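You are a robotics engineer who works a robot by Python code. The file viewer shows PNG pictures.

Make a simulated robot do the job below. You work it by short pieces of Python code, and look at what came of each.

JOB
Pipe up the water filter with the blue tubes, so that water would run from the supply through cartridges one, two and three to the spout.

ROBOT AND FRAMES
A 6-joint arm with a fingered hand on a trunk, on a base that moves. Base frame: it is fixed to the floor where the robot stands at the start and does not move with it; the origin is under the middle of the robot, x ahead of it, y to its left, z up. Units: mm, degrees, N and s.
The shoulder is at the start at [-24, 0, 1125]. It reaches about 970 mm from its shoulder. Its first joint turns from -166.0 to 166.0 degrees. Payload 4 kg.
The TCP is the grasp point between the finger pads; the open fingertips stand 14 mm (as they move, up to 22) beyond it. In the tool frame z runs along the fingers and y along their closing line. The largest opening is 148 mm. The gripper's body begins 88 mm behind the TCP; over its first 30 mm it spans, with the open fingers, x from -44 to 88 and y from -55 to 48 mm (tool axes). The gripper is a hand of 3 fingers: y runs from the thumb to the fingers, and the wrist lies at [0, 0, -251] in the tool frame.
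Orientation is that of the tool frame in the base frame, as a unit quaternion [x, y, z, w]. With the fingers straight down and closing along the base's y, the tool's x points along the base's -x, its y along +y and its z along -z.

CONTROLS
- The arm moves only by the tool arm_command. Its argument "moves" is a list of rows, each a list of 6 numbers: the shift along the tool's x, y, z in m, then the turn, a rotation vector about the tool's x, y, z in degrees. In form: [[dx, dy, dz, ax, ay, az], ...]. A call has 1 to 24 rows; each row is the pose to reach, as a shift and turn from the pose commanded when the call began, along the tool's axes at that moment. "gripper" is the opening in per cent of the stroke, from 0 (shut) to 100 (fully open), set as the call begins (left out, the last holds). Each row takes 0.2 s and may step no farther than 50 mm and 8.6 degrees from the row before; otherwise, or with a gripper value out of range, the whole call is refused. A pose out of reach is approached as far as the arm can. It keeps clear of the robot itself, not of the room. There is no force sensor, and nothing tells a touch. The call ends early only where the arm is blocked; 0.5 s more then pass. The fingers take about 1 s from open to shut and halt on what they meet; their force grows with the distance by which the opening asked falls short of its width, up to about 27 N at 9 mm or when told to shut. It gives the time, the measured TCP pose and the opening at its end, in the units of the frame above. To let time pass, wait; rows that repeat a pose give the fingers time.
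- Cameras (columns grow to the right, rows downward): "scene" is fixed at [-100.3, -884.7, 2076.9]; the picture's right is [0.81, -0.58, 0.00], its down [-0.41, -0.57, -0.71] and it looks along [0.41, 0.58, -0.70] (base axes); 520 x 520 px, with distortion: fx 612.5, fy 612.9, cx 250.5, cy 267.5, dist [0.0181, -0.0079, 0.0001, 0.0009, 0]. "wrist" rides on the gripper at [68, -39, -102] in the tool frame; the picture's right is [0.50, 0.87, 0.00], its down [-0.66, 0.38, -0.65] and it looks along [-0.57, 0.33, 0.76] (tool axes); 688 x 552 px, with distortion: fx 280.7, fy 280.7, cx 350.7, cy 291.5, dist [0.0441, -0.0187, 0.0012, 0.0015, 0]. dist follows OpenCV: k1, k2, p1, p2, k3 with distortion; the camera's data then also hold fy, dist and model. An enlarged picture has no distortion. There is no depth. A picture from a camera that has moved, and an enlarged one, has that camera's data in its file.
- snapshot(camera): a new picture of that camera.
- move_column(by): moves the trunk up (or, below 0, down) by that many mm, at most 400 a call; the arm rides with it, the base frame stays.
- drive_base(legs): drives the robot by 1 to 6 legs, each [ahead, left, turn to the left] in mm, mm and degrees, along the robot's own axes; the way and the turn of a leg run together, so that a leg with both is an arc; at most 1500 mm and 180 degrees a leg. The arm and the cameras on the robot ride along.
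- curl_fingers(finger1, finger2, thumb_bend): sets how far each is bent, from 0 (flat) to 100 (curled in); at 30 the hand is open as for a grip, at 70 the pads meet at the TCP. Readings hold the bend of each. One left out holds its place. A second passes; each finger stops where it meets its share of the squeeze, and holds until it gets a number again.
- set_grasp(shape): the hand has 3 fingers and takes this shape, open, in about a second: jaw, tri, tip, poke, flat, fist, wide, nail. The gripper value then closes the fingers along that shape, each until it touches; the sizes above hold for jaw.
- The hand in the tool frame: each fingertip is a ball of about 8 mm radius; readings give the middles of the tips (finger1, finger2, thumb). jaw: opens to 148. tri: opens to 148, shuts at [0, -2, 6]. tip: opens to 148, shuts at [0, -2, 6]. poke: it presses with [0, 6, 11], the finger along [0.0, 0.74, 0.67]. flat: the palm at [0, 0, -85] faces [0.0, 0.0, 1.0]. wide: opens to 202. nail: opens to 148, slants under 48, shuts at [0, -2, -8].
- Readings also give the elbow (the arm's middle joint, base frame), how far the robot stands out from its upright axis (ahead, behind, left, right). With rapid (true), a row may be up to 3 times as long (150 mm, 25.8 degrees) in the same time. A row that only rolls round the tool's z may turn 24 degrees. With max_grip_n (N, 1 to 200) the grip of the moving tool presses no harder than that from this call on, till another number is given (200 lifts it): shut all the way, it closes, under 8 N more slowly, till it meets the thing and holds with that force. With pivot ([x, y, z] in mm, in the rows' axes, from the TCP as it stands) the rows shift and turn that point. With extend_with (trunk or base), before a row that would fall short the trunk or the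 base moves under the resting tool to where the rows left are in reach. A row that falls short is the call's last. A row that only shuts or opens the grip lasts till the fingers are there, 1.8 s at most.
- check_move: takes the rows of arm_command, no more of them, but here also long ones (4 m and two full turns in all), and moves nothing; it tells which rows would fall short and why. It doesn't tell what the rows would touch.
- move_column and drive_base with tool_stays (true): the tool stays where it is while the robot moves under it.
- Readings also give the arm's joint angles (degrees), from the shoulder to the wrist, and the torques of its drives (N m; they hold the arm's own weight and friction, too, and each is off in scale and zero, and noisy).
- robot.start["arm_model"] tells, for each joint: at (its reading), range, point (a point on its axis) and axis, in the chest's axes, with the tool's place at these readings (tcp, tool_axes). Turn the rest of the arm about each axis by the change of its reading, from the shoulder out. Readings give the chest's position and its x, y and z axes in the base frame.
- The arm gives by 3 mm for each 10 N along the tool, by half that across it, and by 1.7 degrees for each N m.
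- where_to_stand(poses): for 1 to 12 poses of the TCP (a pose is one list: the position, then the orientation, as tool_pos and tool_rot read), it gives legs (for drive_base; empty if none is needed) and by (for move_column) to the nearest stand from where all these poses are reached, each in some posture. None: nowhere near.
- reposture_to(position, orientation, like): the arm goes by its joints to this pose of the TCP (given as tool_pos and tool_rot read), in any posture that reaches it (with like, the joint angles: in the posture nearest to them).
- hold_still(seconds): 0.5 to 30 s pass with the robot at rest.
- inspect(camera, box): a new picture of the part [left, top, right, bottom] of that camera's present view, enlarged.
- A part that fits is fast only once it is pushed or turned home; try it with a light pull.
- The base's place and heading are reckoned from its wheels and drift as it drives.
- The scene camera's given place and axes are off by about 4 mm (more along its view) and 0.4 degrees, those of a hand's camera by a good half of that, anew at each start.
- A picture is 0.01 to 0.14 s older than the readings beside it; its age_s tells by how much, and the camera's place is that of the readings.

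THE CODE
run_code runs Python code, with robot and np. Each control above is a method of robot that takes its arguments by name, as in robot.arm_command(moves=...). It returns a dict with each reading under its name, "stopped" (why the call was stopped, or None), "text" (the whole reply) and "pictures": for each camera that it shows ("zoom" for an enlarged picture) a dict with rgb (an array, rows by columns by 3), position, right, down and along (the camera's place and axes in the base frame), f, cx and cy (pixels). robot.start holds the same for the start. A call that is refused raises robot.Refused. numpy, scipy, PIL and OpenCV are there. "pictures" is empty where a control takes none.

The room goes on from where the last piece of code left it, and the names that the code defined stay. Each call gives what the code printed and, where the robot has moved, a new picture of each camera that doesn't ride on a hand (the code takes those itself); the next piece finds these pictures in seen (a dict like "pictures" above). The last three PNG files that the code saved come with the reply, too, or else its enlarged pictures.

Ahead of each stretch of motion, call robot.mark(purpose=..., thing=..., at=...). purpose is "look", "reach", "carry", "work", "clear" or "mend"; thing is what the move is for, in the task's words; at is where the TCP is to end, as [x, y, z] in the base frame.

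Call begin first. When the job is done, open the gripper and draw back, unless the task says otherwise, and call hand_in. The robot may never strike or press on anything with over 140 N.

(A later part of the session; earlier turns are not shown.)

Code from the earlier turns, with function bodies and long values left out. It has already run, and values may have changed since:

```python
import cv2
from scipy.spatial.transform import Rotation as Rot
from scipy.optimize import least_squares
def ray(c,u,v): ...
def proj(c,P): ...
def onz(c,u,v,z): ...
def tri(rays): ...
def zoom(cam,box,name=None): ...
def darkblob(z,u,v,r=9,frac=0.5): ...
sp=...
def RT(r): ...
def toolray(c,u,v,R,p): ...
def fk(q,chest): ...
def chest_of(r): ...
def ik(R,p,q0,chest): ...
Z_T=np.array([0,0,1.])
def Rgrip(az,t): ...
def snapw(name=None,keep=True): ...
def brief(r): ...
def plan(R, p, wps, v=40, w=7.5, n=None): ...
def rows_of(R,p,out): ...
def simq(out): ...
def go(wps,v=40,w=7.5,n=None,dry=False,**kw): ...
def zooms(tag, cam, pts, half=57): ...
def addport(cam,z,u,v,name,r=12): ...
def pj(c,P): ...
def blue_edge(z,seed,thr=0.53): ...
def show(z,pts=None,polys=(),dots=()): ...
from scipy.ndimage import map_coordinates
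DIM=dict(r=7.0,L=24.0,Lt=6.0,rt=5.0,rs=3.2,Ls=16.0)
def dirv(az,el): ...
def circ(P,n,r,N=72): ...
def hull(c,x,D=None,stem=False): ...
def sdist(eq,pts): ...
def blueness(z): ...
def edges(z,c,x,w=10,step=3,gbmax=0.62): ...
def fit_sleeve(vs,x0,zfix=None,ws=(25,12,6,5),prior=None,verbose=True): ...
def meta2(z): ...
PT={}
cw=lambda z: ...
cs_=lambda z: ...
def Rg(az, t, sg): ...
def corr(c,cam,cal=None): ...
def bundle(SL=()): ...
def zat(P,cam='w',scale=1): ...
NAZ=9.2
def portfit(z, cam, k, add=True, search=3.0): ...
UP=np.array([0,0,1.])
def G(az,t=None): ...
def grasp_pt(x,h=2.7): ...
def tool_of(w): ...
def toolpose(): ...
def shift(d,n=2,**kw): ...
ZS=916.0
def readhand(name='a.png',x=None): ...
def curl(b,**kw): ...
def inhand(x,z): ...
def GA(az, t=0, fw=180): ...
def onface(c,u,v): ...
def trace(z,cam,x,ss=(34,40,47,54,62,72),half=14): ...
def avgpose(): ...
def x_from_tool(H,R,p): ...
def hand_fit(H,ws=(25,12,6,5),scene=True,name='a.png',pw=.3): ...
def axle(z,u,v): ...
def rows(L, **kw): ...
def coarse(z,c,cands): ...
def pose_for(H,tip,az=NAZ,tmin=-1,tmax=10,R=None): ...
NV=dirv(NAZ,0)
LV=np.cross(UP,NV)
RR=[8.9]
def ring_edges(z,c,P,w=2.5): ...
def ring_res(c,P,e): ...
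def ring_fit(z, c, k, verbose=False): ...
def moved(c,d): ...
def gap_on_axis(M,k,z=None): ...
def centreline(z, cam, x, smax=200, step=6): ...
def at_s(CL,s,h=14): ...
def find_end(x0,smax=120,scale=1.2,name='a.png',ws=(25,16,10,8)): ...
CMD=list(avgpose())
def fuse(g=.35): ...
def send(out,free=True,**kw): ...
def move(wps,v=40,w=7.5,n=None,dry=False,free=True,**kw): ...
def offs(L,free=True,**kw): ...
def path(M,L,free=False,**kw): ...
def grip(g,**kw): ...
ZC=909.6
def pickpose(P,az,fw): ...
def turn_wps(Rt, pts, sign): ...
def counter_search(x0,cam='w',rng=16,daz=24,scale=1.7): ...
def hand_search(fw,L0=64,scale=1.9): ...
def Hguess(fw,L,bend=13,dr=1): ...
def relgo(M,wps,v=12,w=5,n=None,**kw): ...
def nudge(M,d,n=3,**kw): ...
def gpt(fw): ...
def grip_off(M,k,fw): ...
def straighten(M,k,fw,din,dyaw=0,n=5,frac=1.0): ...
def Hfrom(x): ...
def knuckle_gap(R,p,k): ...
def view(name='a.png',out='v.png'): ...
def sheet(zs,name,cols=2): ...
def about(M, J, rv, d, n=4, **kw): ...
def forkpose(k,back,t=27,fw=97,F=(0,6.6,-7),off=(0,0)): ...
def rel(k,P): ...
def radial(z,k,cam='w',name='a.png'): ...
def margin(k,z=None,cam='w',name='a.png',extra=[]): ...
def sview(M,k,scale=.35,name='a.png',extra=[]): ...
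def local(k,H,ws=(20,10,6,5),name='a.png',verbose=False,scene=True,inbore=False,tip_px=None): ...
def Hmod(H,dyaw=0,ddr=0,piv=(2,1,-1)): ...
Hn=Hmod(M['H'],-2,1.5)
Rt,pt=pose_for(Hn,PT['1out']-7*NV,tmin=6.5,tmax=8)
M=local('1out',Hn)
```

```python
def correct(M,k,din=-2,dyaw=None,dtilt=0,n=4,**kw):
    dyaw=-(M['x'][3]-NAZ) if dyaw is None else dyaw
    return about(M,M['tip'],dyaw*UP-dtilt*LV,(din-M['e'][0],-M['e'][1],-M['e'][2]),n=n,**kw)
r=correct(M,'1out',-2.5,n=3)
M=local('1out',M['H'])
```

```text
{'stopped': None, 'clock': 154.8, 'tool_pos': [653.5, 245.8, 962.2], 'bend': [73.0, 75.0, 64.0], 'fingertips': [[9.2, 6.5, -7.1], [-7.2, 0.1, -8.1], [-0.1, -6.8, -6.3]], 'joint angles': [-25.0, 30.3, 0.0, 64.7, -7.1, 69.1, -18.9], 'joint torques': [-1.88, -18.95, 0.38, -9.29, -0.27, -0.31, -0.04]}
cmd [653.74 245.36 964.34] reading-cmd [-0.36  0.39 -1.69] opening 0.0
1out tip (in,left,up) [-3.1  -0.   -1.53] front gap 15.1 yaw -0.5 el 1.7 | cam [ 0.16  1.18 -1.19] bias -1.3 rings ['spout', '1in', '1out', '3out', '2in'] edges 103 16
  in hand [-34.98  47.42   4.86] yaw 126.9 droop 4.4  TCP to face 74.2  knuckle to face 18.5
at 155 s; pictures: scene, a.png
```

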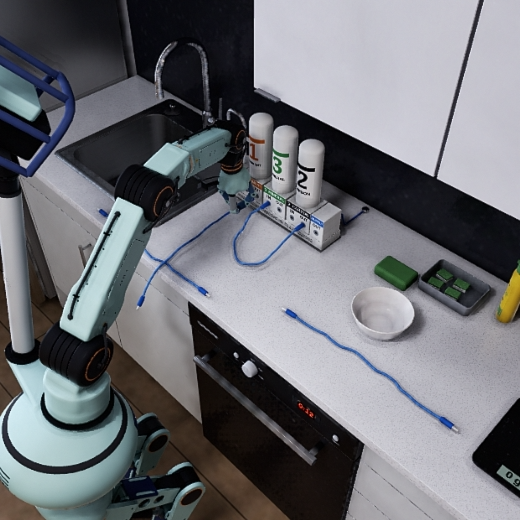

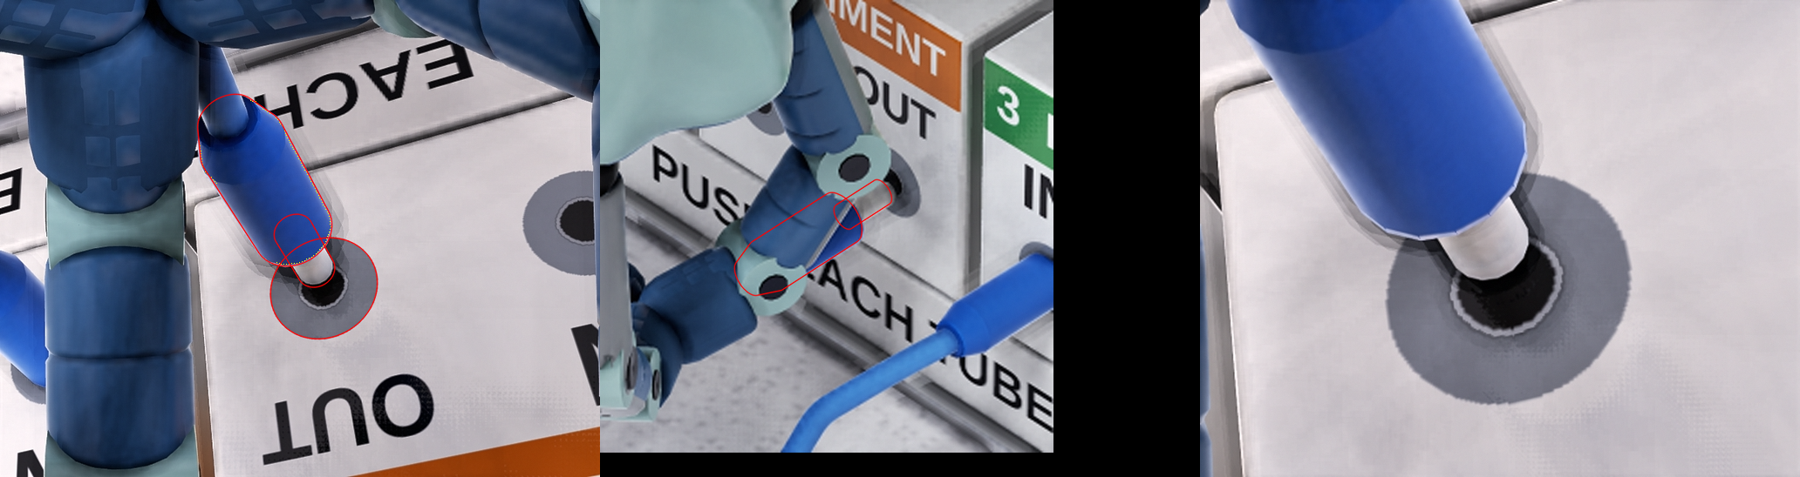

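```python
robot.mark(purpose='work',thing='blue tube',at=[float(v) for v in CMD[1]+21*NV+2*UP])
r=path(M,[(1,0,1.2),(3,0,1.4),(6,0,1.6),(9,.2,2),(12,.5,2.2)])
M=local('1out',M['H'],inbore=True)
```

```text
{'stopped': None, 'clock': 156.3, 'tool_pos': [664.3, 246.6, 967.0], 'bend': [73.0, 75.0, 64.0], 'fingertips': [[9.2, 6.5, -7.1], [-7.2, 0.1, -8.1], [-0.1, -6.8, -6.3]], 'joint angles': [-24.7, 32.3, 0.0, 60.5, -6.9, 71.3, -19.6], 'joint torques': [-0.27, -19.21, 0.19, -11.74, -0.69, -1.66, -0.02]}
cmd [665.5  247.77 966.54] reading-cmd [-1.42 -1.61  0.48] opening 0.0
1out tip (in,left,up) [6.07 0.07 0.13] front gap 5.9 yaw 0.3 el -1.1 | cam [-0.06  2.14 -1.32] bias -0.9 rings ['spout', '1in', '1out', '3in', '3out'] edges 107 15
  in hand [-33.81  46.56   6.2 ] yaw 126.1 droop 7.2  TCP to face 63.8  knuckle to face 8.1
1out view angle 34.4 tan 0.68
at 157 s; pictures: scene, a.png
```

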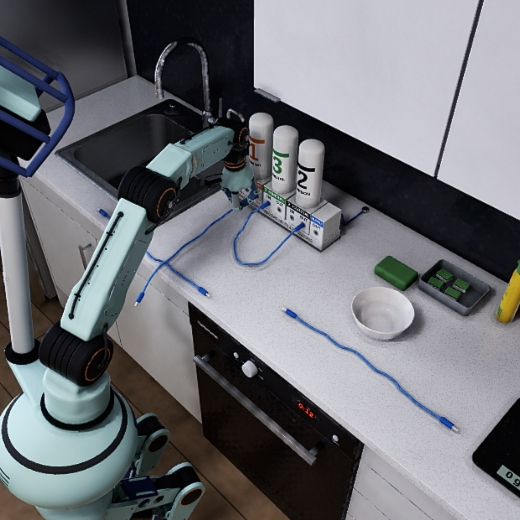

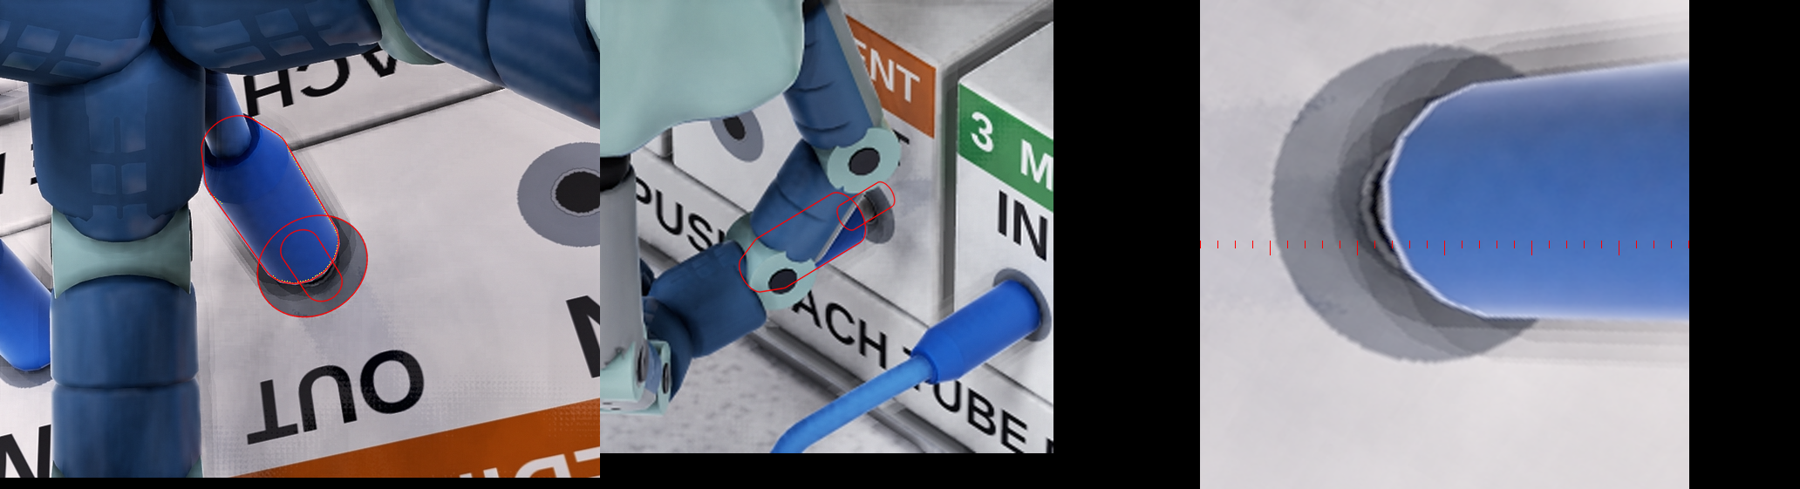

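```python
g=M['p']+M['R']@gpt(120)
r=about(M,g,-2.5*LV,(10.5,.8,-.8),n=5)
M=local('1out',M['H'],inbore=True)
```

```text
{'stopped': None, 'clock': 158.2, 'tool_pos': [671.3, 250.1, 965.8], 'bend': [73.0, 75.0, 64.0], 'fingertips': [[9.0, 4.5, -7.4], [-6.1, -0.7, -7.6], [0.2, -7.5, -7.6]], 'joint angles': [-24.9, 32.3, 0.0, 60.9, -7.5, 68.6, -19.5], 'joint torques': [0.53, -19.68, 0.41, -13.03, -1.53, -3.49, 0.04]}
cmd [675.8  250.25 965.77] reading-cmd [-4.3  -0.47  0.17] opening 0.0
1out tip (in,left,up) [13.1   0.16  0.39] front gap -1.1 yaw 0.3 el 1.2 | cam [ 0.41  2.17 -1.17] bias 0.7 rings ['spout', '1in', '3in', '3out'] edges 69 26
  in hand [-34.9   43.19   7.88] yaw 126.4 droop 7.4  TCP to face 54.9  knuckle to face 1.2
1out view angle 34.1 tan 0.68
at 159 s; pictures: scene, a.png
```

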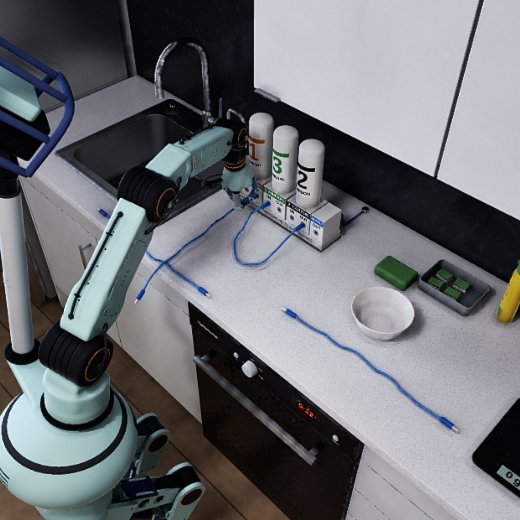

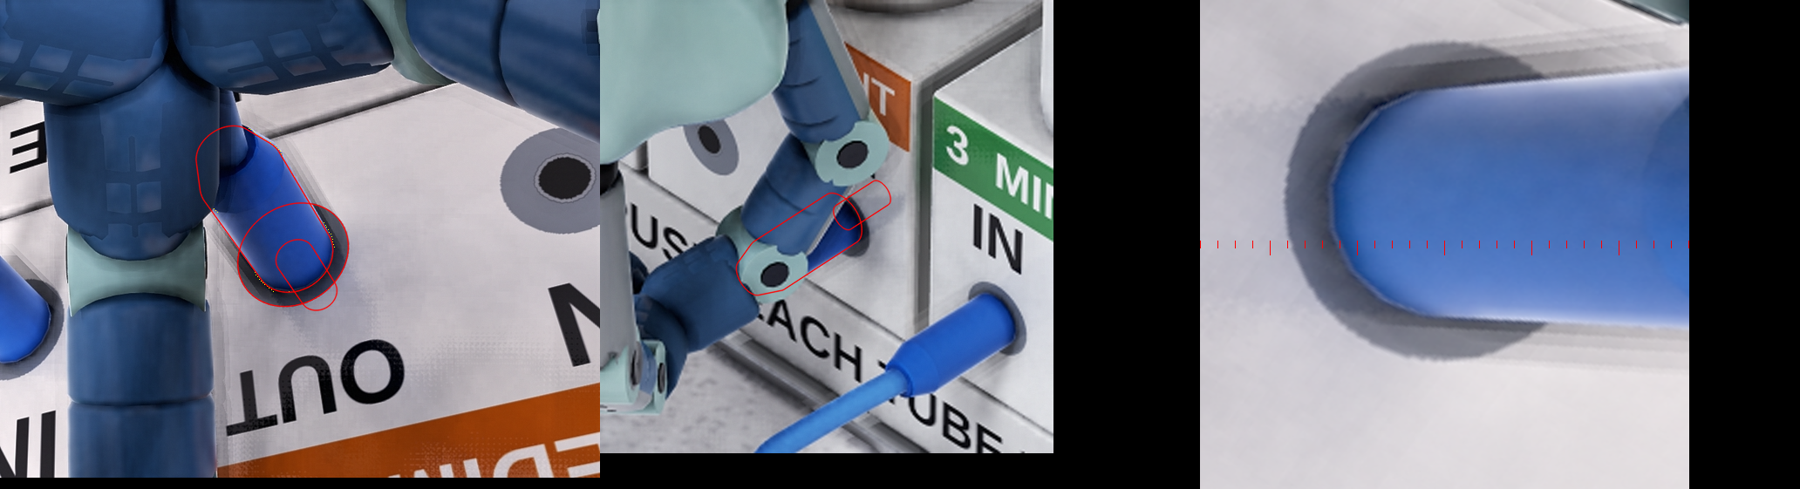

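```python
robot.mark(purpose='work',thing='blue tube',at=[float(v) for v in CMD[1]-11*NV])
r=path(M,[(-4,0,0),(-8,0,0),(-11,0,0)])
zt=zoom('scene',[110,235,200,325])
sheet([radial(zat(PT['1out'],'w',.6),'1out'),zt,robot.snapshot(camera='wrist')['pictures']['wrist']],'a.png',3)
```

```text
{'stopped': None, 'clock': 159.8, 'tool_pos': [666.9, 250.2, 966.1], 'bend': [73.0, 75.0, 64.0], 'fingertips': [[8.6, 6.1, -6.8], [-6.1, -0.7, -7.6], [-0.3, -6.4, -6.7]], 'joint angles': [-25.2, 30.6, 0.0, 63.7, -7.8, 67.2, -19.0], 'joint torques': [-4.45, -18.54, 0.14, -7.64, 0.49, 1.27, -0.02]}
cmd [664.94 248.49 965.77] reading-cmd [1.55 0.83 0.1 ] opening 0.0
1out view angle 32.8 tan 0.65
at 160 s; pictures: scene, a.png
```

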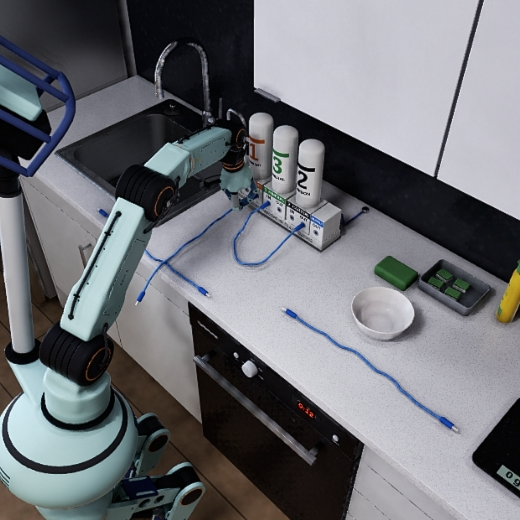

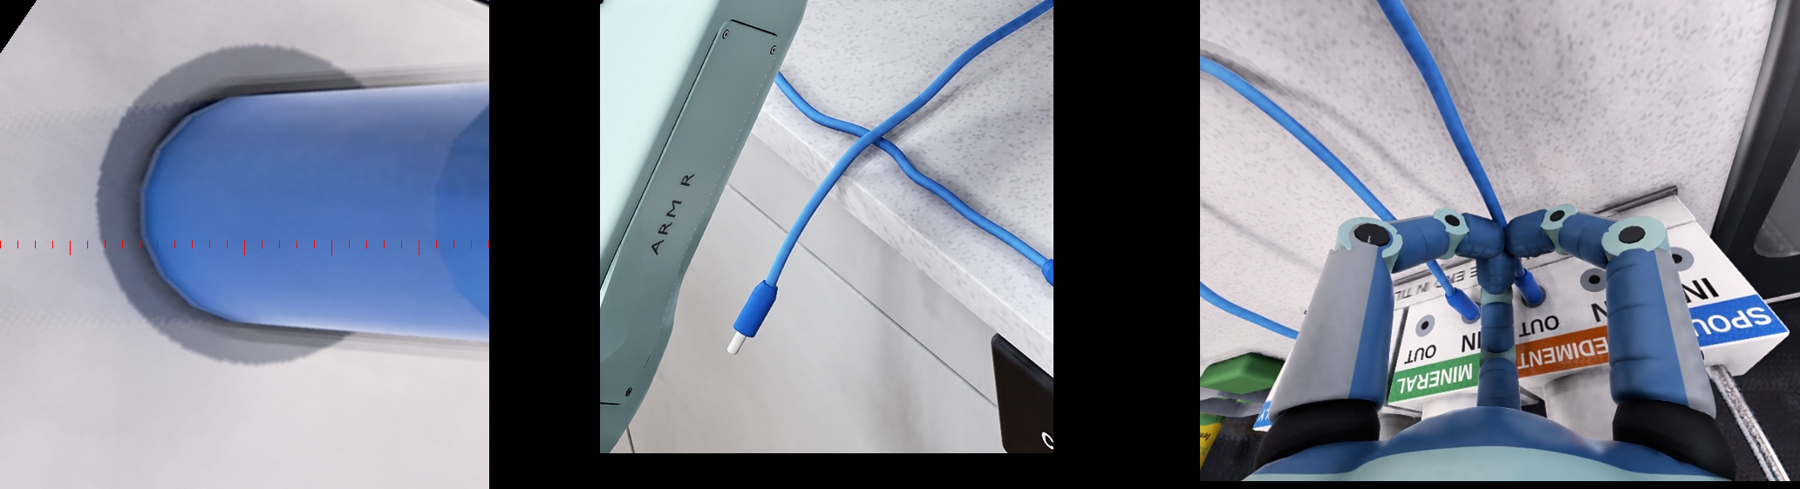

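```python
c=corr(meta2(zt),'s');k_=2064/1800
def px(u,v): return ((u-600)*k_,v*k_)
X=onz(c,*px(875,135),918.6);print('crossing',X,rel('1out',X))
print('edge',[onz(c,*px(*q),909.6) for q in [(760,112),(900,210),(1050,322)]])
print('A_R',onz(c,*px(1048,268),916))
for q in [(930,95),(975,52),(1040,8)]: print([onz(c,*px(*q),zz) for zz in (925,935,945)])
for azp in (185,195,205):
    n=dirv(azp+90,0);L=[]
    for q in [(848,157),(815,205),(790,250),(770,287),(745,330)]:
        o,d=ray(c,*px(*q));L.append(o+d*((X-o)@n)/(d@n))
    L=np.array(L);print(azp,L.round(0),np.linalg.norm(np.diff(np.r_[[X],L],axis=0),axis=1).round(1))
print(robot.start['arm_model'])
```

```text
crossing [390.02 216.34 918.6 ] [-338.9    12.38  -46.59]
edge [array([351.54, 277.05, 909.6 ]), array([376.44, 167.67, 909.6 ]), array([398.87,  53.76, 909.6 ])]
A_R [415.18  81.16 916.  ]
[array([427.  , 220.01, 925.  ]), array([422.42, 210.42, 935.  ]), array([417.83, 200.84, 945.  ])]
[array([464.54, 235.31, 925.  ]), array([459.63, 225.59, 935.  ]), array([454.72, 215.87, 945.  ])]
[array([512.7 , 245.28, 925.  ]), array([507.38, 235.47, 935.  ]), array([502.05, 225.66, 945.  ])]
185 [[372. 215. 914.]
 [348. 213. 893.]
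 [329. 211. 871.]
 [313. 210. 852.]
 [294. 208. 831.]] [18.8 31.9 29.2 24.2 28.4]
195 [[370. 211. 918.]
 [344. 204. 902.]
 [324. 199. 884.]
 [307. 194. 869.]
 [287. 189. 853.]] [20.4 31.  27.6 22.6 26.6]
205 [[368. 206. 923.]
 [340. 193. 914.]
 [318. 183. 902.]
 [300. 174. 892.]
 [278. 164. 881.]] [24.3 32.5 27.3 22.1 26.1]
{'at': [-42.31, -1.16, 0.0, 83.43, -5.13, 92.06, -48.12], 'range': [[-164.0, 164.0], [-84.0, 118.0], [0.0, 0.0], [2.0, 147.0], [-164.0, 164.0], [-115.0, 115.0], [-172.0, 172.0]], 'point': [[30.0, 0.0, -167.5], [30.0, 0.0, 0.0], [28.3, -1.5, 112.3], [52.5, 20.5, 375.1], [129.8, 90.8, 427.6], [302.0, 247.6, 459.3], [311.3, 247.6, 389.9]], 'axis': [[0.0, 0.0, -1.0], [-0.6731, 0.7395, 0.0], [0.0, 0.0, 0.0], [-0.6731, 0.7395, 0.0], [0.7328, 0.667, 0.1345], [-0.6615, 0.7447, -0.0886], [0.1328, 0.0, -0.9911]], 'slides': [False, False, False, False, False, False, False], 'tcp': [335.3, 247.6, 210.8], 'tool_axes': [[-0.9911, 0.0002, -0.1328], [0.0002, 1.0, 0.0], [0.1328, 0.0, -0.9911]]}
at 160 s; pictures: none, as the robot has not moved
```

```python
P=np.array([327,205,878.])
for t in (0,-15,-25,-35,-45):
    Rg=GA(190,t,180)
    wps=turn_wps(Rg,[(.2,[600,240,1000]),(.7,[420,215,990]),(1,P-45*Rg[:,2]),(1,P)],-1)
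    out=plan(*CMD,wps,45,8)
    Q=simq(out);print(t,Rg[:,2],len(out),Q.min(0).round(0),Q.max(0).round(0),Q[-1].round(0))
```

```text
0 [ 0.  0. -1.] 19 [-42.  -7.   0.  66. -12.  40. -15.   0.] [-25.  29.   0. 133.  -8.  69. 129.   0.] [-41.  -1.   0. 133. -11.  40. 129.   0.]
-15 [ 0.25  0.04 -0.97] 19 [-50. -15.   0.  66. -38.  29. -16.   0.] [-25.  29.   0. 143.  -7.  69. 159.   0.] [-48.  -6.   0. 143. -38.  29. 159.   0.]
-25 [ 0.42  0.07 -0.91] 19 [-58. -19.   0.  66. -67.  27. -16.   0.] [-25.  29.   0. 149.  -3.  68. 191.   0.] [-53.  -8.   0. 149. -67.  27. 191.   0.]
-35 [ 0.56  0.1  -0.82] 20 [-66. -23.   0.  66. -93.  28. -16.   0.] [-25.  29.   0. 155.   3.  68. 222.   0.] [-59.  -6.   0. 155. -93.  34. 222.   0.]
-45 [ 0.7   0.12 -0.71] 20 [ -75.  -24.    0.   66. -108.   19.  -16.    0.] [-24.  29.   0. 161.  10.  68. 243.   0.] [ -65.   -1.    0.  160. -108.   47.  243.    0.]
at 160 s; pictures: none, as the robot has not moved
```

```python
Rg=GA(189,0,180);p0=CMD[1].copy();R0=CMD[0].copy()
ph=np.array([520,238,968.])
wps=[(R0,p0+10*UP-1*NV)]+turn_wps(Rg,[(.02,p0+21*UP-12*NV),(.35,[600,243,992]),(1,ph)],-1)
out=[(R0,p0+1.5*NV),(R0,p0+1*NV+3*UP)]+plan(R0,p0+1*NV+3*UP,wps,36,7.8)
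Q=simq(out);print(len(out),Q.min(0).round(0),Q.max(0).round(0),min(knuckle_gap(a,b,'1out') for a,b in out))
robot.mark(purpose='reach',thing='blue tube',at=[float(v) for v in ph])
r=send(out,True,gripper=18)
wq=robot.snapshot(camera='wrist')['pictures']['wrist'];zs=zoom('scene',[110,180,290,360])
sheet([wq,zs],'a.png',2)
```

```text
21 [-30.  14.   0.  64. -11.  65. -19.   0.] [-25.  30.   0.  91.  -6.  72. 113.   0.] 7.391940654387696
{'stopped': None, 'clock': 164.5, 'tool_pos': [519.1, 238.2, 967.1], 'bend': [68.0, 68.0, 56.0], 'fingertips': [[19.0, 10.8, -8.0], [-19.1, 11.3, -7.8], [0.6, -22.3, -7.9]], 'joint angles': [-30.0, 14.6, 0.0, 90.7, -6.4, 65.3, 113.3], 'joint torques': [-1.8, -14.68, 0.49, -8.25, -0.18, -0.16, -0.06]}
cmd [519.52 237.78 967.68] reading-cmd [-1.38 -0.63 -0.91] opening 27.0
at 164 s; pictures: scene, a.png
```

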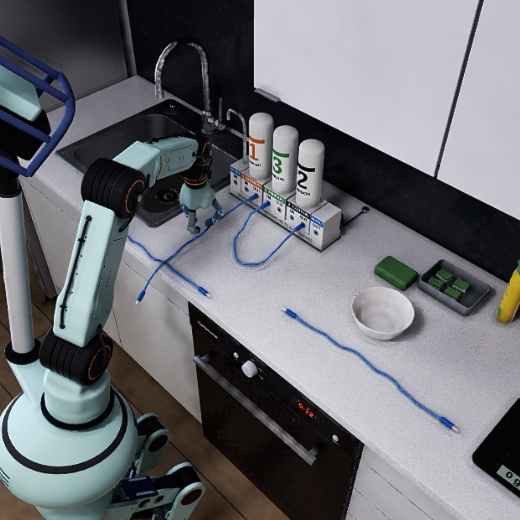

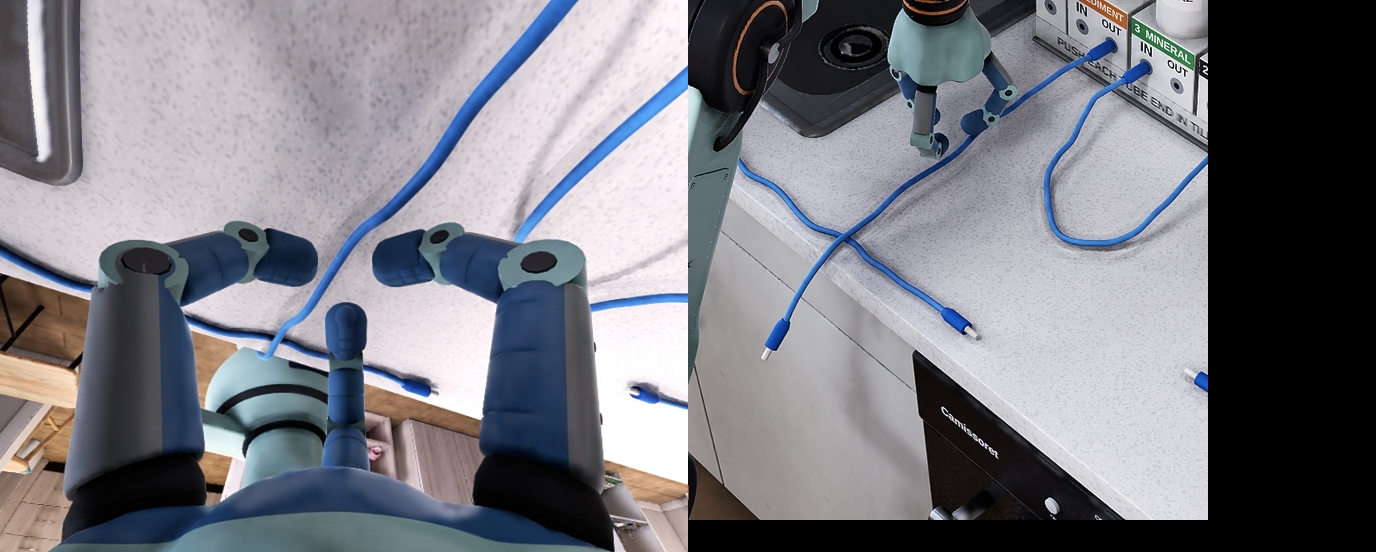

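```python
def tubemask(z,th=.5,bmin=0):
    bl=blueness(z);m=((bl>th)&(z['rgb'][...,2]>bmin)).astype(np.uint8);return cv2.distanceTransform(m,cv2.DIST_L2,5)
def stereo(za,zb,P0,d,ts,rl=14,rz=25,name='a.png'):
    ca,cb=corr(meta2(za),'w'),corr(meta2(zb),'s');Da,Db=cv2.GaussianBlur(tubemask(za),(0,0),1.5),cv2.GaussianBlur(tubemask(zb),(0,0),1);l=np.cross(UP,d);l/=np.linalg.norm(l);v=np.cross(d,l);out=[];off=np.zeros(2)
    for i,t in enumerate(ts):
        a,b=np.meshgrid(np.arange(-rl,rl+.1,.25),np.arange(-rz,rz+.1,.25)) if i==0 else np.meshgrid(np.arange(-7,7.1,.25),np.arange(-7,7.1,.25))
        a=a.ravel()+off[0];b=b.ravel()+off[1];Q=P0+t*d+a[:,None]*l+b[:,None]*v;s=1
        for c,D in ((ca,Da),(cb,Db)):
            q=pj(c,Q);rp=3*c['f']/((Q-c['position'])@c['along']);dd=map_coordinates(D,[q[:,1],q[:,0]],order=1)/rp;s=s*np.where(dd<1.25,dd,0)
        j=np.argmax(s)
        if s[j]>.25: off=np.array([a[j],b[j]]);out.append(Q[j])
    out=np.array(out);sheet([show(za,None,[],pj(ca,out)),show(zb,None,[],pj(cb,out))],name,2);return out
za=zoom('wrist',[240,0,680,353]);zb=zoom('scene',[150,180,270,300])
TC=stereo(za,zb,np.array([620,243,950.]),-NV,np.arange(0,235,10));print(TC.round(1))
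```

```text
[[619.4 246.5 961.2]
 [609.5 245.3 959.2]
 [599.5 244.2 956.5]
 [589.7 242.6 956. ]
 [579.4 243.5 963. ]
 [569.1 244.4 969.2]
 [559.1 243.5 966.2]
 [548.8 244.9 966.5]
 [539.9 236.9 973.5]
 [501.4 224.6 979. ]]
at 164 s; pictures: a.png
```

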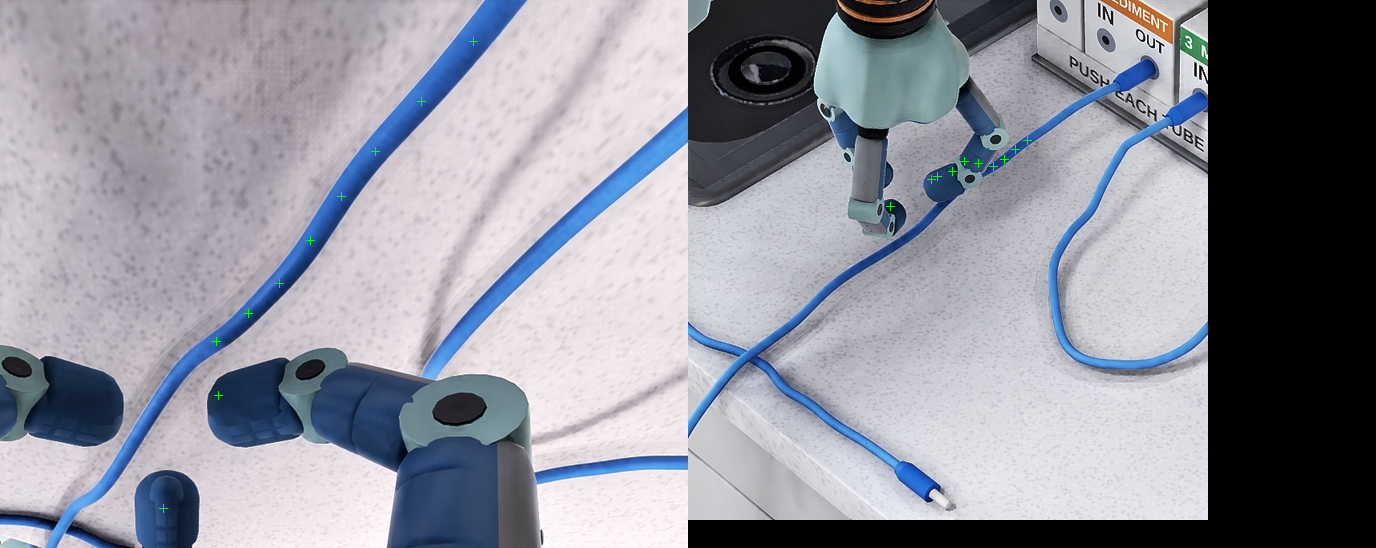

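```python
za=zoom('wrist',[210,90,510,331]);
TC=stereo(za,zb,np.array([420,222,925.]),NV,np.arange(0,140,10),rl=10,rz=12);print(TC.round(1))
```

```text
[[420.2 220.8 923. ]
 [430.1 222.1 925.5]
 [440.1 222.7 930.2]
 [450.1 223.6 934.8]
 [460.1 224.7 937.2]
 [470.  226.3 938.5]
 [479.8 227.9 938. ]
 [489.7 229.7 937.5]
 [499.5 231.6 937. ]
 [509.4 233.2 937.5]
 [519.2 234.8 938. ]
 [529.1 236.1 940. ]
 [539.2 236.7 945.2]
 [549.1 237.8 951.5]]
at 164 s; pictures: a.png
```

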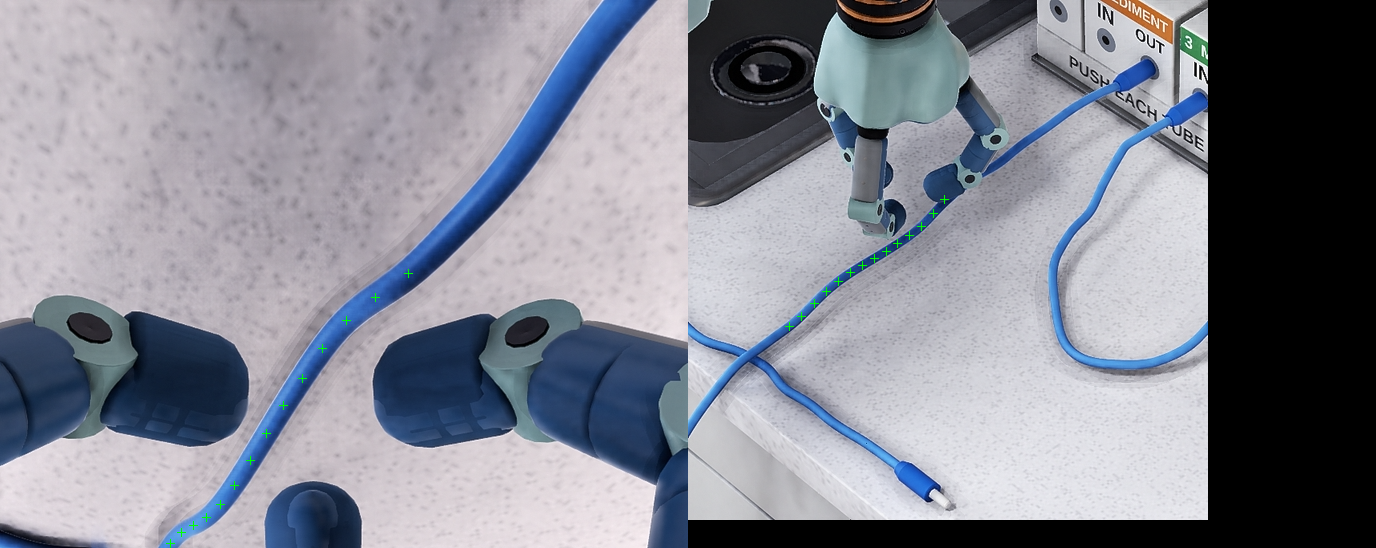

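```python
pc=np.array([492,225.3,917.])
robot.mark(purpose='reach',thing='blue tube',at=[float(v) for v in pc])
r=move([(Rg,[500,227.5,945]),(Rg,pc)],v=18)
pe=np.array([330,178,978.])
robot.mark(purpose='reach',thing='blue tube',at=[float(v) for v in pe])
R1=GA(196,0,180)
out=[(CMD[0].copy(),CMD[1].copy())]+plan(*CMD,[(Rg,[470,222,934]),(GA(192,0,180),[410,205,965]),(R1,pe)],26,7)
Q=simq(out);print(len(out),Q.min(0).round(0),Q.max(0).round(0))
r=send(out,True,gripper=3)
wq=robot.snapshot(camera='wrist')['pictures']['wrist'];zs=zoom('scene',[90,180,270,360])
sheet([wq,zs],'a.png',2)
```

```text
{'stopped': None, 'clock': 166.1, 'tool_pos': [490.7, 226.3, 918.0], 'bend': [68.0, 68.0, 56.0], 'fingertips': [[19.0, 10.8, -8.0], [-19.1, 11.3, -7.8], [0.6, -22.3, -7.9]], 'joint angles': [-29.9, 13.2, 0.0, 102.0, -6.9, 55.1, 114.3], 'joint torques': [-2.11, -13.27, -0.05, -8.06, -0.21, -0.08, 0.0]}
cmd [491.11 225.32 917.26] reading-cmd [-2.54  0.07  0.75] opening 27.0
11 [-39. -13.   0. 102.  -8.  55. 114.   0.] [-30.  13.   0. 127.  -7.  58. 117.   0.]
{'stopped': None, 'clock': 169.8, 'tool_pos': [330.7, 178.3, 979.0], 'bend': [73.0, 74.0, 62.0], 'fingertips': [[9.4, 4.7, -8.2], [-8.7, 5.1, -8.1], [-0.1, -9.7, -7.9]], 'joint angles': [-38.5, -13.3, 0.0, 126.3, -8.2, 58.2, 116.6], 'joint torques': [0.34, -5.59, 0.16, -8.65, 0.06, 0.18, -0.08]}
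cmd [330.17 177.9  978.37] reading-cmd [ 0.47 -0.27  1.05] opening 4.3
at 170 s; pictures: scene, a.png
```

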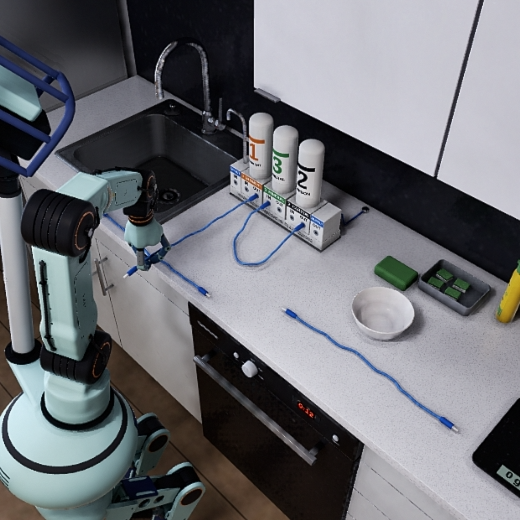

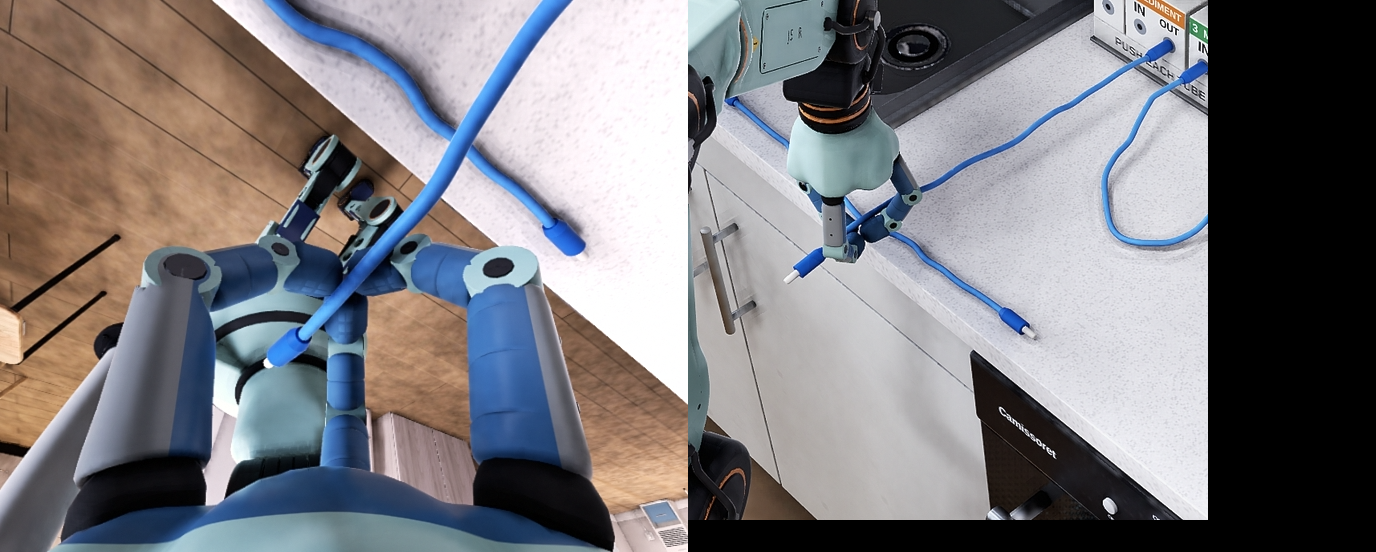

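```python
def tri(c1,q1,c2,q2):
    o1,d1=ray(c1,*q1);o2,d2=ray(c2,*q2);t=np.linalg.lstsq(np.c_[d1,-d2],o2-o1,rcond=None)[0];a,b=o1+t[0]*d1,o2+t[1]*d2;return (a+b)/2,np.linalg.norm(a-b)
cwq,czs=corr(meta2(wq),'w'),corr(meta2(zs),'s')
A,e=tri(cwq,(267,364),czs,(786-688,281));B,e2=tri(cwq,(303,335),czs,(823-688,253));print(A,e,B,e2)
n=(A-B)/np.linalg.norm(A-B);x0=np.r_[A-12*n,np.degrees(np.arctan2(n[1],n[0])),np.degrees(np.arcsin(n[2]))]
vs=[('w',zat(x0[:3]-12*n)),('s',zat(x0[:3]-12*n,'s'))]
xf,E,im=fit_sleeve(vs,x0,ws=(20,10,6,5));H=Hfrom(xf);print(H,np.degrees(np.arctan2(H[1][1],H[1][0]))%360,np.degrees(np.arcsin(H[1][2])))
sheet(im+[zat(toolpose()[1],'w',1.2)],'a.png',3)
```

```text
[252.7  165.72 982.82] 0.4220549852195181 [293.24 171.61 988.57] 1.6368476102189042
sleeve [ 267.69  168.31  985.95 -171.97   -8.6 ] [(171, 1.75, 1.65), (92, 1.18, 0.13)]
(array([-62.59,  -8.53,  -6.97]), array([-0.98, -0.13,  0.15])) 187.7480155978429 8.49021125799867
at 170 s; pictures: a.png
```

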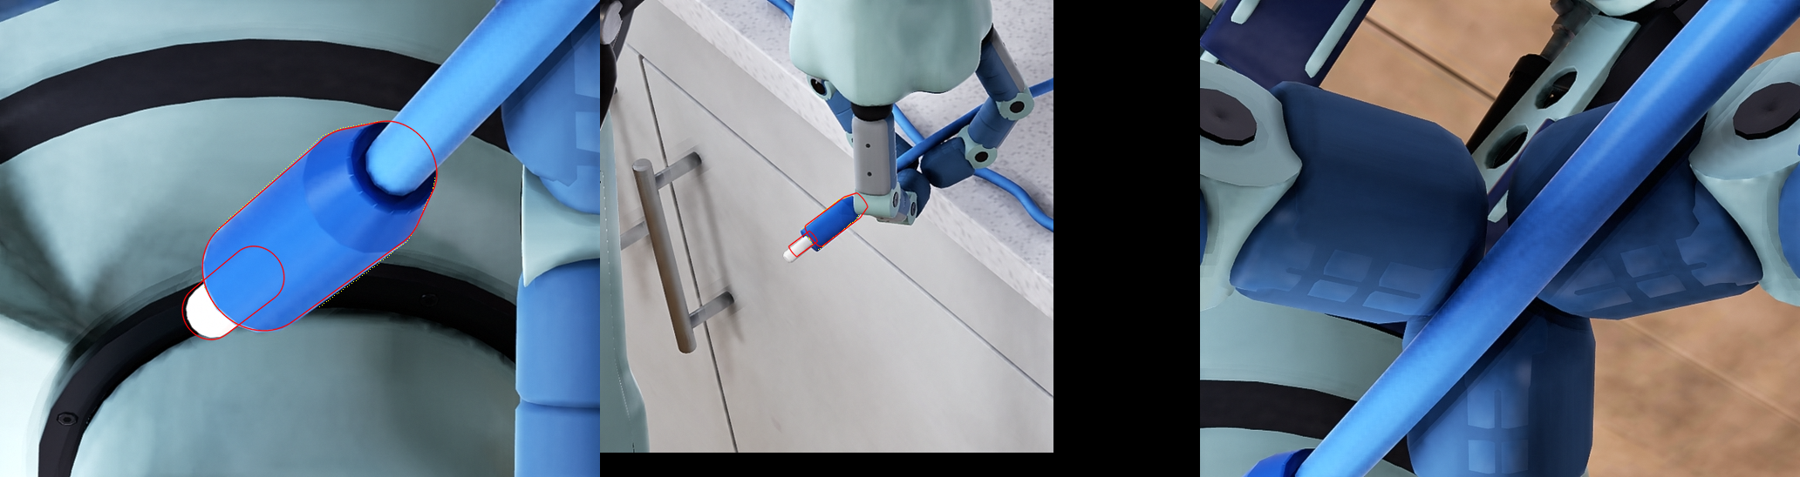

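```python
Rs=GA(-97,0,180);ps=np.array([486,-12,ZC+2.5])
robot.mark(purpose='carry',thing='blue tube',at=[float(v) for v in ps])
wps=turn_wps(Rs,[(.4,[372,80,976]),(.8,[445,8,952]),(1,ps+[-4,2,14]),(1,ps)],+1)
out=plan(*CMD,wps,26,7.5);Q=simq(out);print(len(out),Q.min(0).round(0),Q.max(0).round(0))
r=send(out,True)
wq=robot.snapshot(camera='wrist')['pictures']['wrist'];zs=zoom('scene',[160,190,340,370])
sheet([wq,zs],'a.png',2)
```

```text
13 [-37. -16.   0. 114.  -8.  50.   5.   0.] [  2.   4.   0. 128.   0.  58. 112.   0.]
{'stopped': None, 'clock': 172.9, 'tool_pos': [486.3, -11.2, 913.3], 'bend': [73.0, 73.0, 62.0], 'fingertips': [[9.4, 4.7, -8.2], [-8.7, 5.1, -8.1], [-0.1, -9.7, -7.9]], 'joint angles': [1.8, 4.6, 0.0, 114.1, 0.7, 50.4, 5.1], 'joint torques': [0.25, -11.74, 0.43, -7.83, -0.27, 0.04, -0.07]}
cmd [486.13 -11.8  912.4 ] reading-cmd [0.38 0.58 0.86] opening 4.3
at 173 s; pictures: scene, a.png
```

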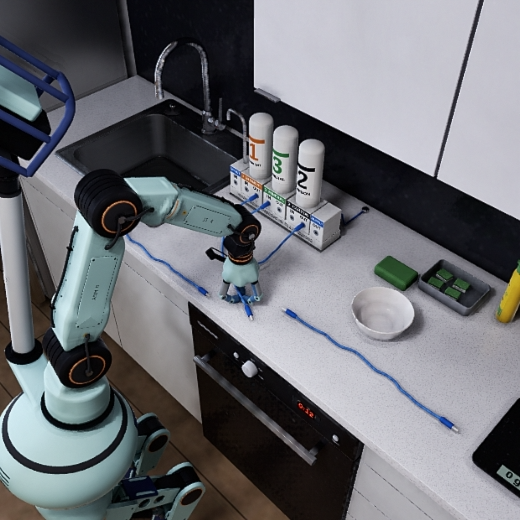

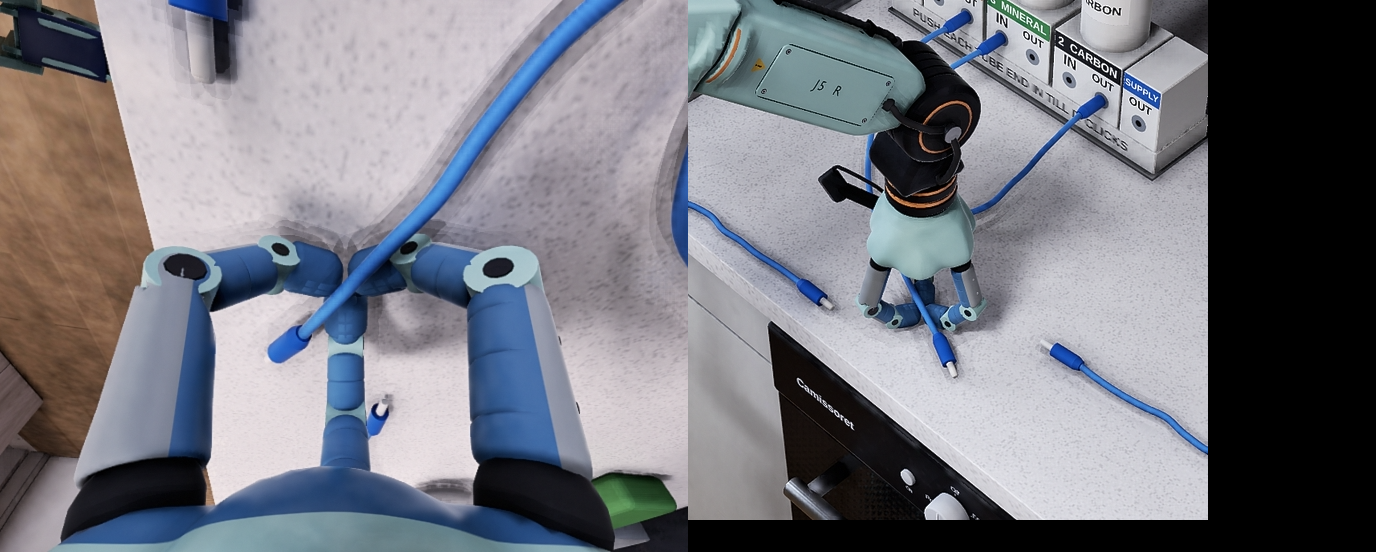

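```python
Rs2=GA(-106,0,180)
robot.mark(purpose='reach',thing='blue tube',at=[486.,-12.,ZC])
r=move([(Rs2,ps+[0,0,-1])],n=3,gripper=16)
x0=x_from_tool((np.array([-63,-8,-5.]),dirv(186,0)),*toolpose());x0[2]=ZS;x0[4]=0
xw,im=counter_search(x0,'w',rng=12,daz=18);H=Hfrom(xw);print(H,np.degrees(np.arctan2(H[1][1],H[1][0]))%360)
sheet([im,zat(toolpose()[1],'w',2.2),zat(toolpose()[1],'s',.6)],'a.png',3)
```

```text
{'stopped': None, 'clock': 173.8, 'tool_pos': [487.4, -12.0, 910.2], 'bend': [69.0, 69.0, 56.0], 'fingertips': [[17.1, 10.3, -7.7], [-17.0, 10.1, -8.4], [-0.2, -20.5, -8.0]], 'joint angles': [2.0, 4.7, 0.0, 114.3, 0.8, 49.9, 13.4], 'joint torques': [0.79, -11.55, 0.41, -7.59, -0.06, -0.08, -0.01]}
cmd [486.44 -12.19 910.94] reading-cmd [ 1.25 -0.54 -0.46] opening 22.9
sleeve [ 458.86  -74.    916.01 -107.4    -5.88] [(205, 0.92, 0.41)]
(array([-66.28, -10.62,  -5.2 ]), array([-0.99, -0.03,  0.1 ])) 181.6107919455575
at 174 s; pictures: scene, a.png
```

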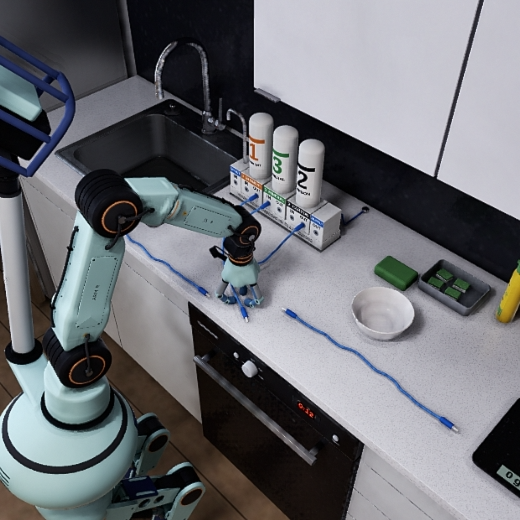

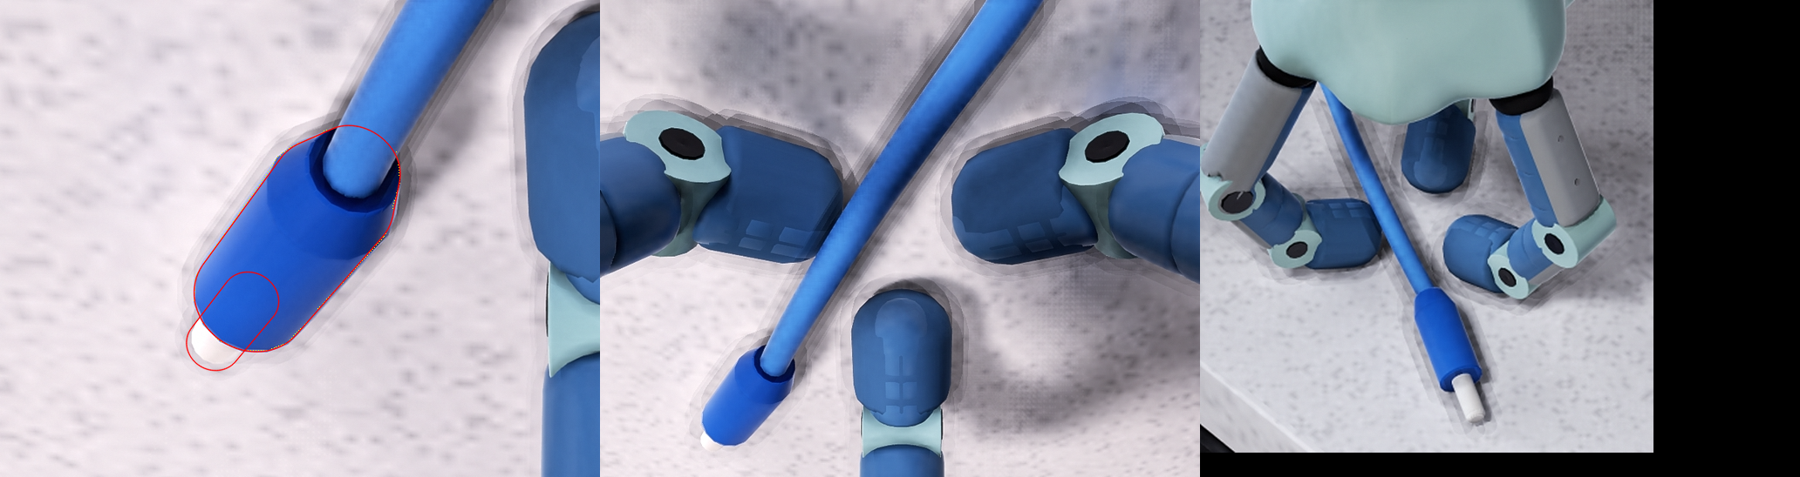

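```python
R,p=toolpose();za=zat(p,'w',2.2);zb=zat(p,'s',.55)
d=dirv(-107,0);TC=stereo(za,zb,p+R@np.array([-32,-10,-9.]),-d,np.arange(0,70,6),rl=5,rz=7)
print(((TC-p)@R).round(1));print(p)
```

```text
[[-32.   -9.5  -4.8]
 [-26.1  -8.1   1.8]
 [-20.1  -6.5   8.5]
 [-14.2  -4.6  15.3]
 [ -8.3  -3.2  22.3]
 [ -2.3  -1.3  29.4]
 [  3.6   0.8  36.4]
 [  9.5   3.   43.4]
 [ 15.4   5.1  50.4]
 [ 21.4   7.5  57.4]
 [ 27.3   9.9  64.5]
 [ 33.4   7.5  59.7]]
[487.09 -13.08 911.07]
at 174 s; pictures: a.png
```

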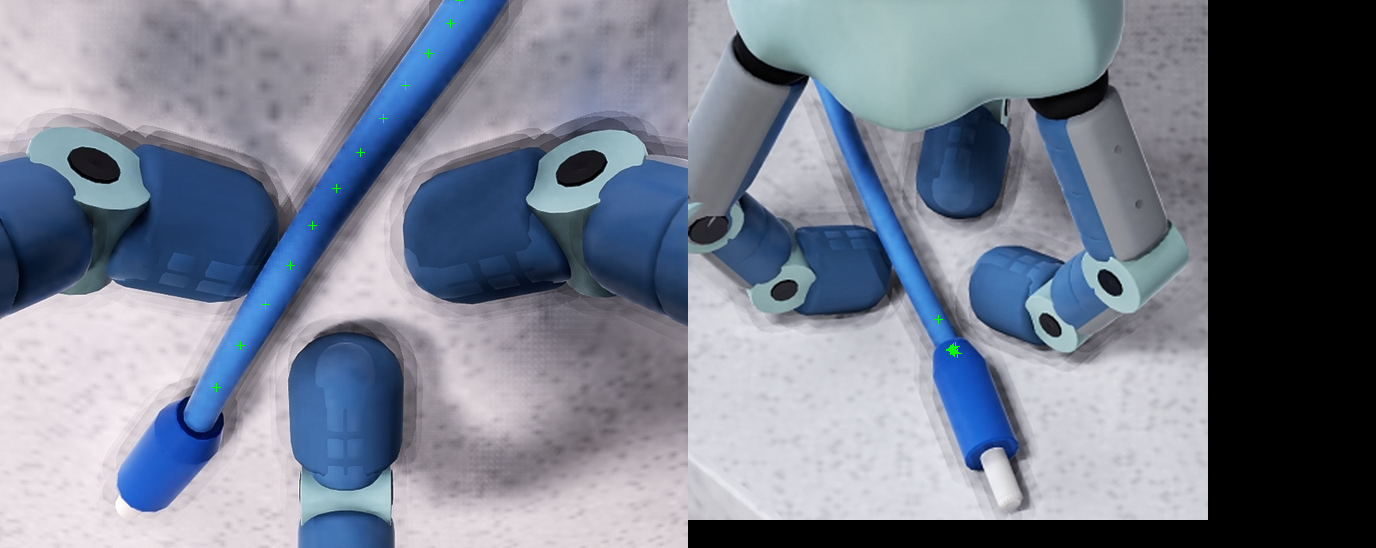

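```python
vs=[('w',zat(xw[:3]-12*d)),('s',zat(xw[:3]-12*d,'s',.5))]
xf,E,im=fit_sleeve(vs,xw,ws=(12,8,6,5));H=Hfrom(xf);print(H,'rear',H[0]-29.7*H[1],np.degrees(np.arctan2(H[1][1],H[1][0]))%360,np.degrees(np.arcsin(H[1][2])))
def width_depth(z,P,d,cam='w',r0=3.0):
    # rays grazing the tube on both sides near P give its distance
    c=corr(meta2(z),cam);bl=blueness(z);o=c['position'];v=P-o;v-=(v@d)*d;D=np.linalg.norm(v);v/=D;l=np.cross(d,v);t=np.arange(-9,9.01,.02)
    q=pj(c,P+np.outer(t,l));pr=map_coordinates(bl,[q[:,1],q[:,0]],order=1)>.36;i=len(t)//2
    if not pr[i]: return None
    a=i-np.argmax(~pr[i::-1]);b=i+np.argmax(~pr[i:]);h=(np.arctan(t[b]/D)-np.arctan(t[a]/D))/2;m=(np.arctan(t[b]/D)+np.arctan(t[a]/D))/2
    return o+((P-o)@d)*d+(v*np.cos(m)+l*np.sin(m))*r0/np.sin(h)
for xx in (-32,-26,-20,-14,6,12,18,24,30):
    Q=width_depth(za,p+R@np.array([xx,-10,-9.]),R@np.array([1,0,-.1])/1.005)
    print(xx,None if Q is None else ((Q-p)@R).round(1))
sheet(im,'a.png',2)
```

```text
sleeve [ 458.91  -73.65  916.24 -107.19   -6.32] [(203, 0.86, 0.41), (27, 2.46, -1.23)]
(array([-65.93, -10.66,  -5.43]), array([-0.99, -0.02,  0.11])) rear [-36.41  -9.94  -8.57] 181.39891785305764 6.087508060526876
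-32 [-31.6  -9.4  -5.3]
-26 [-25.8 -10.3  -7. ]
-20 [-20.  -11.2  -8.9]
-14 [-14.2 -12.  -11. ]
6 [  5.2 -14.3 -16.7]
12 [ 11.5 -13.2 -13.9]
18 [ 17.6 -12.9 -13.4]
24 [ 23.4 -13.1 -14.6]
30 [ 29.3 -13.4 -16.2]
at 174 s; pictures: a.png
```

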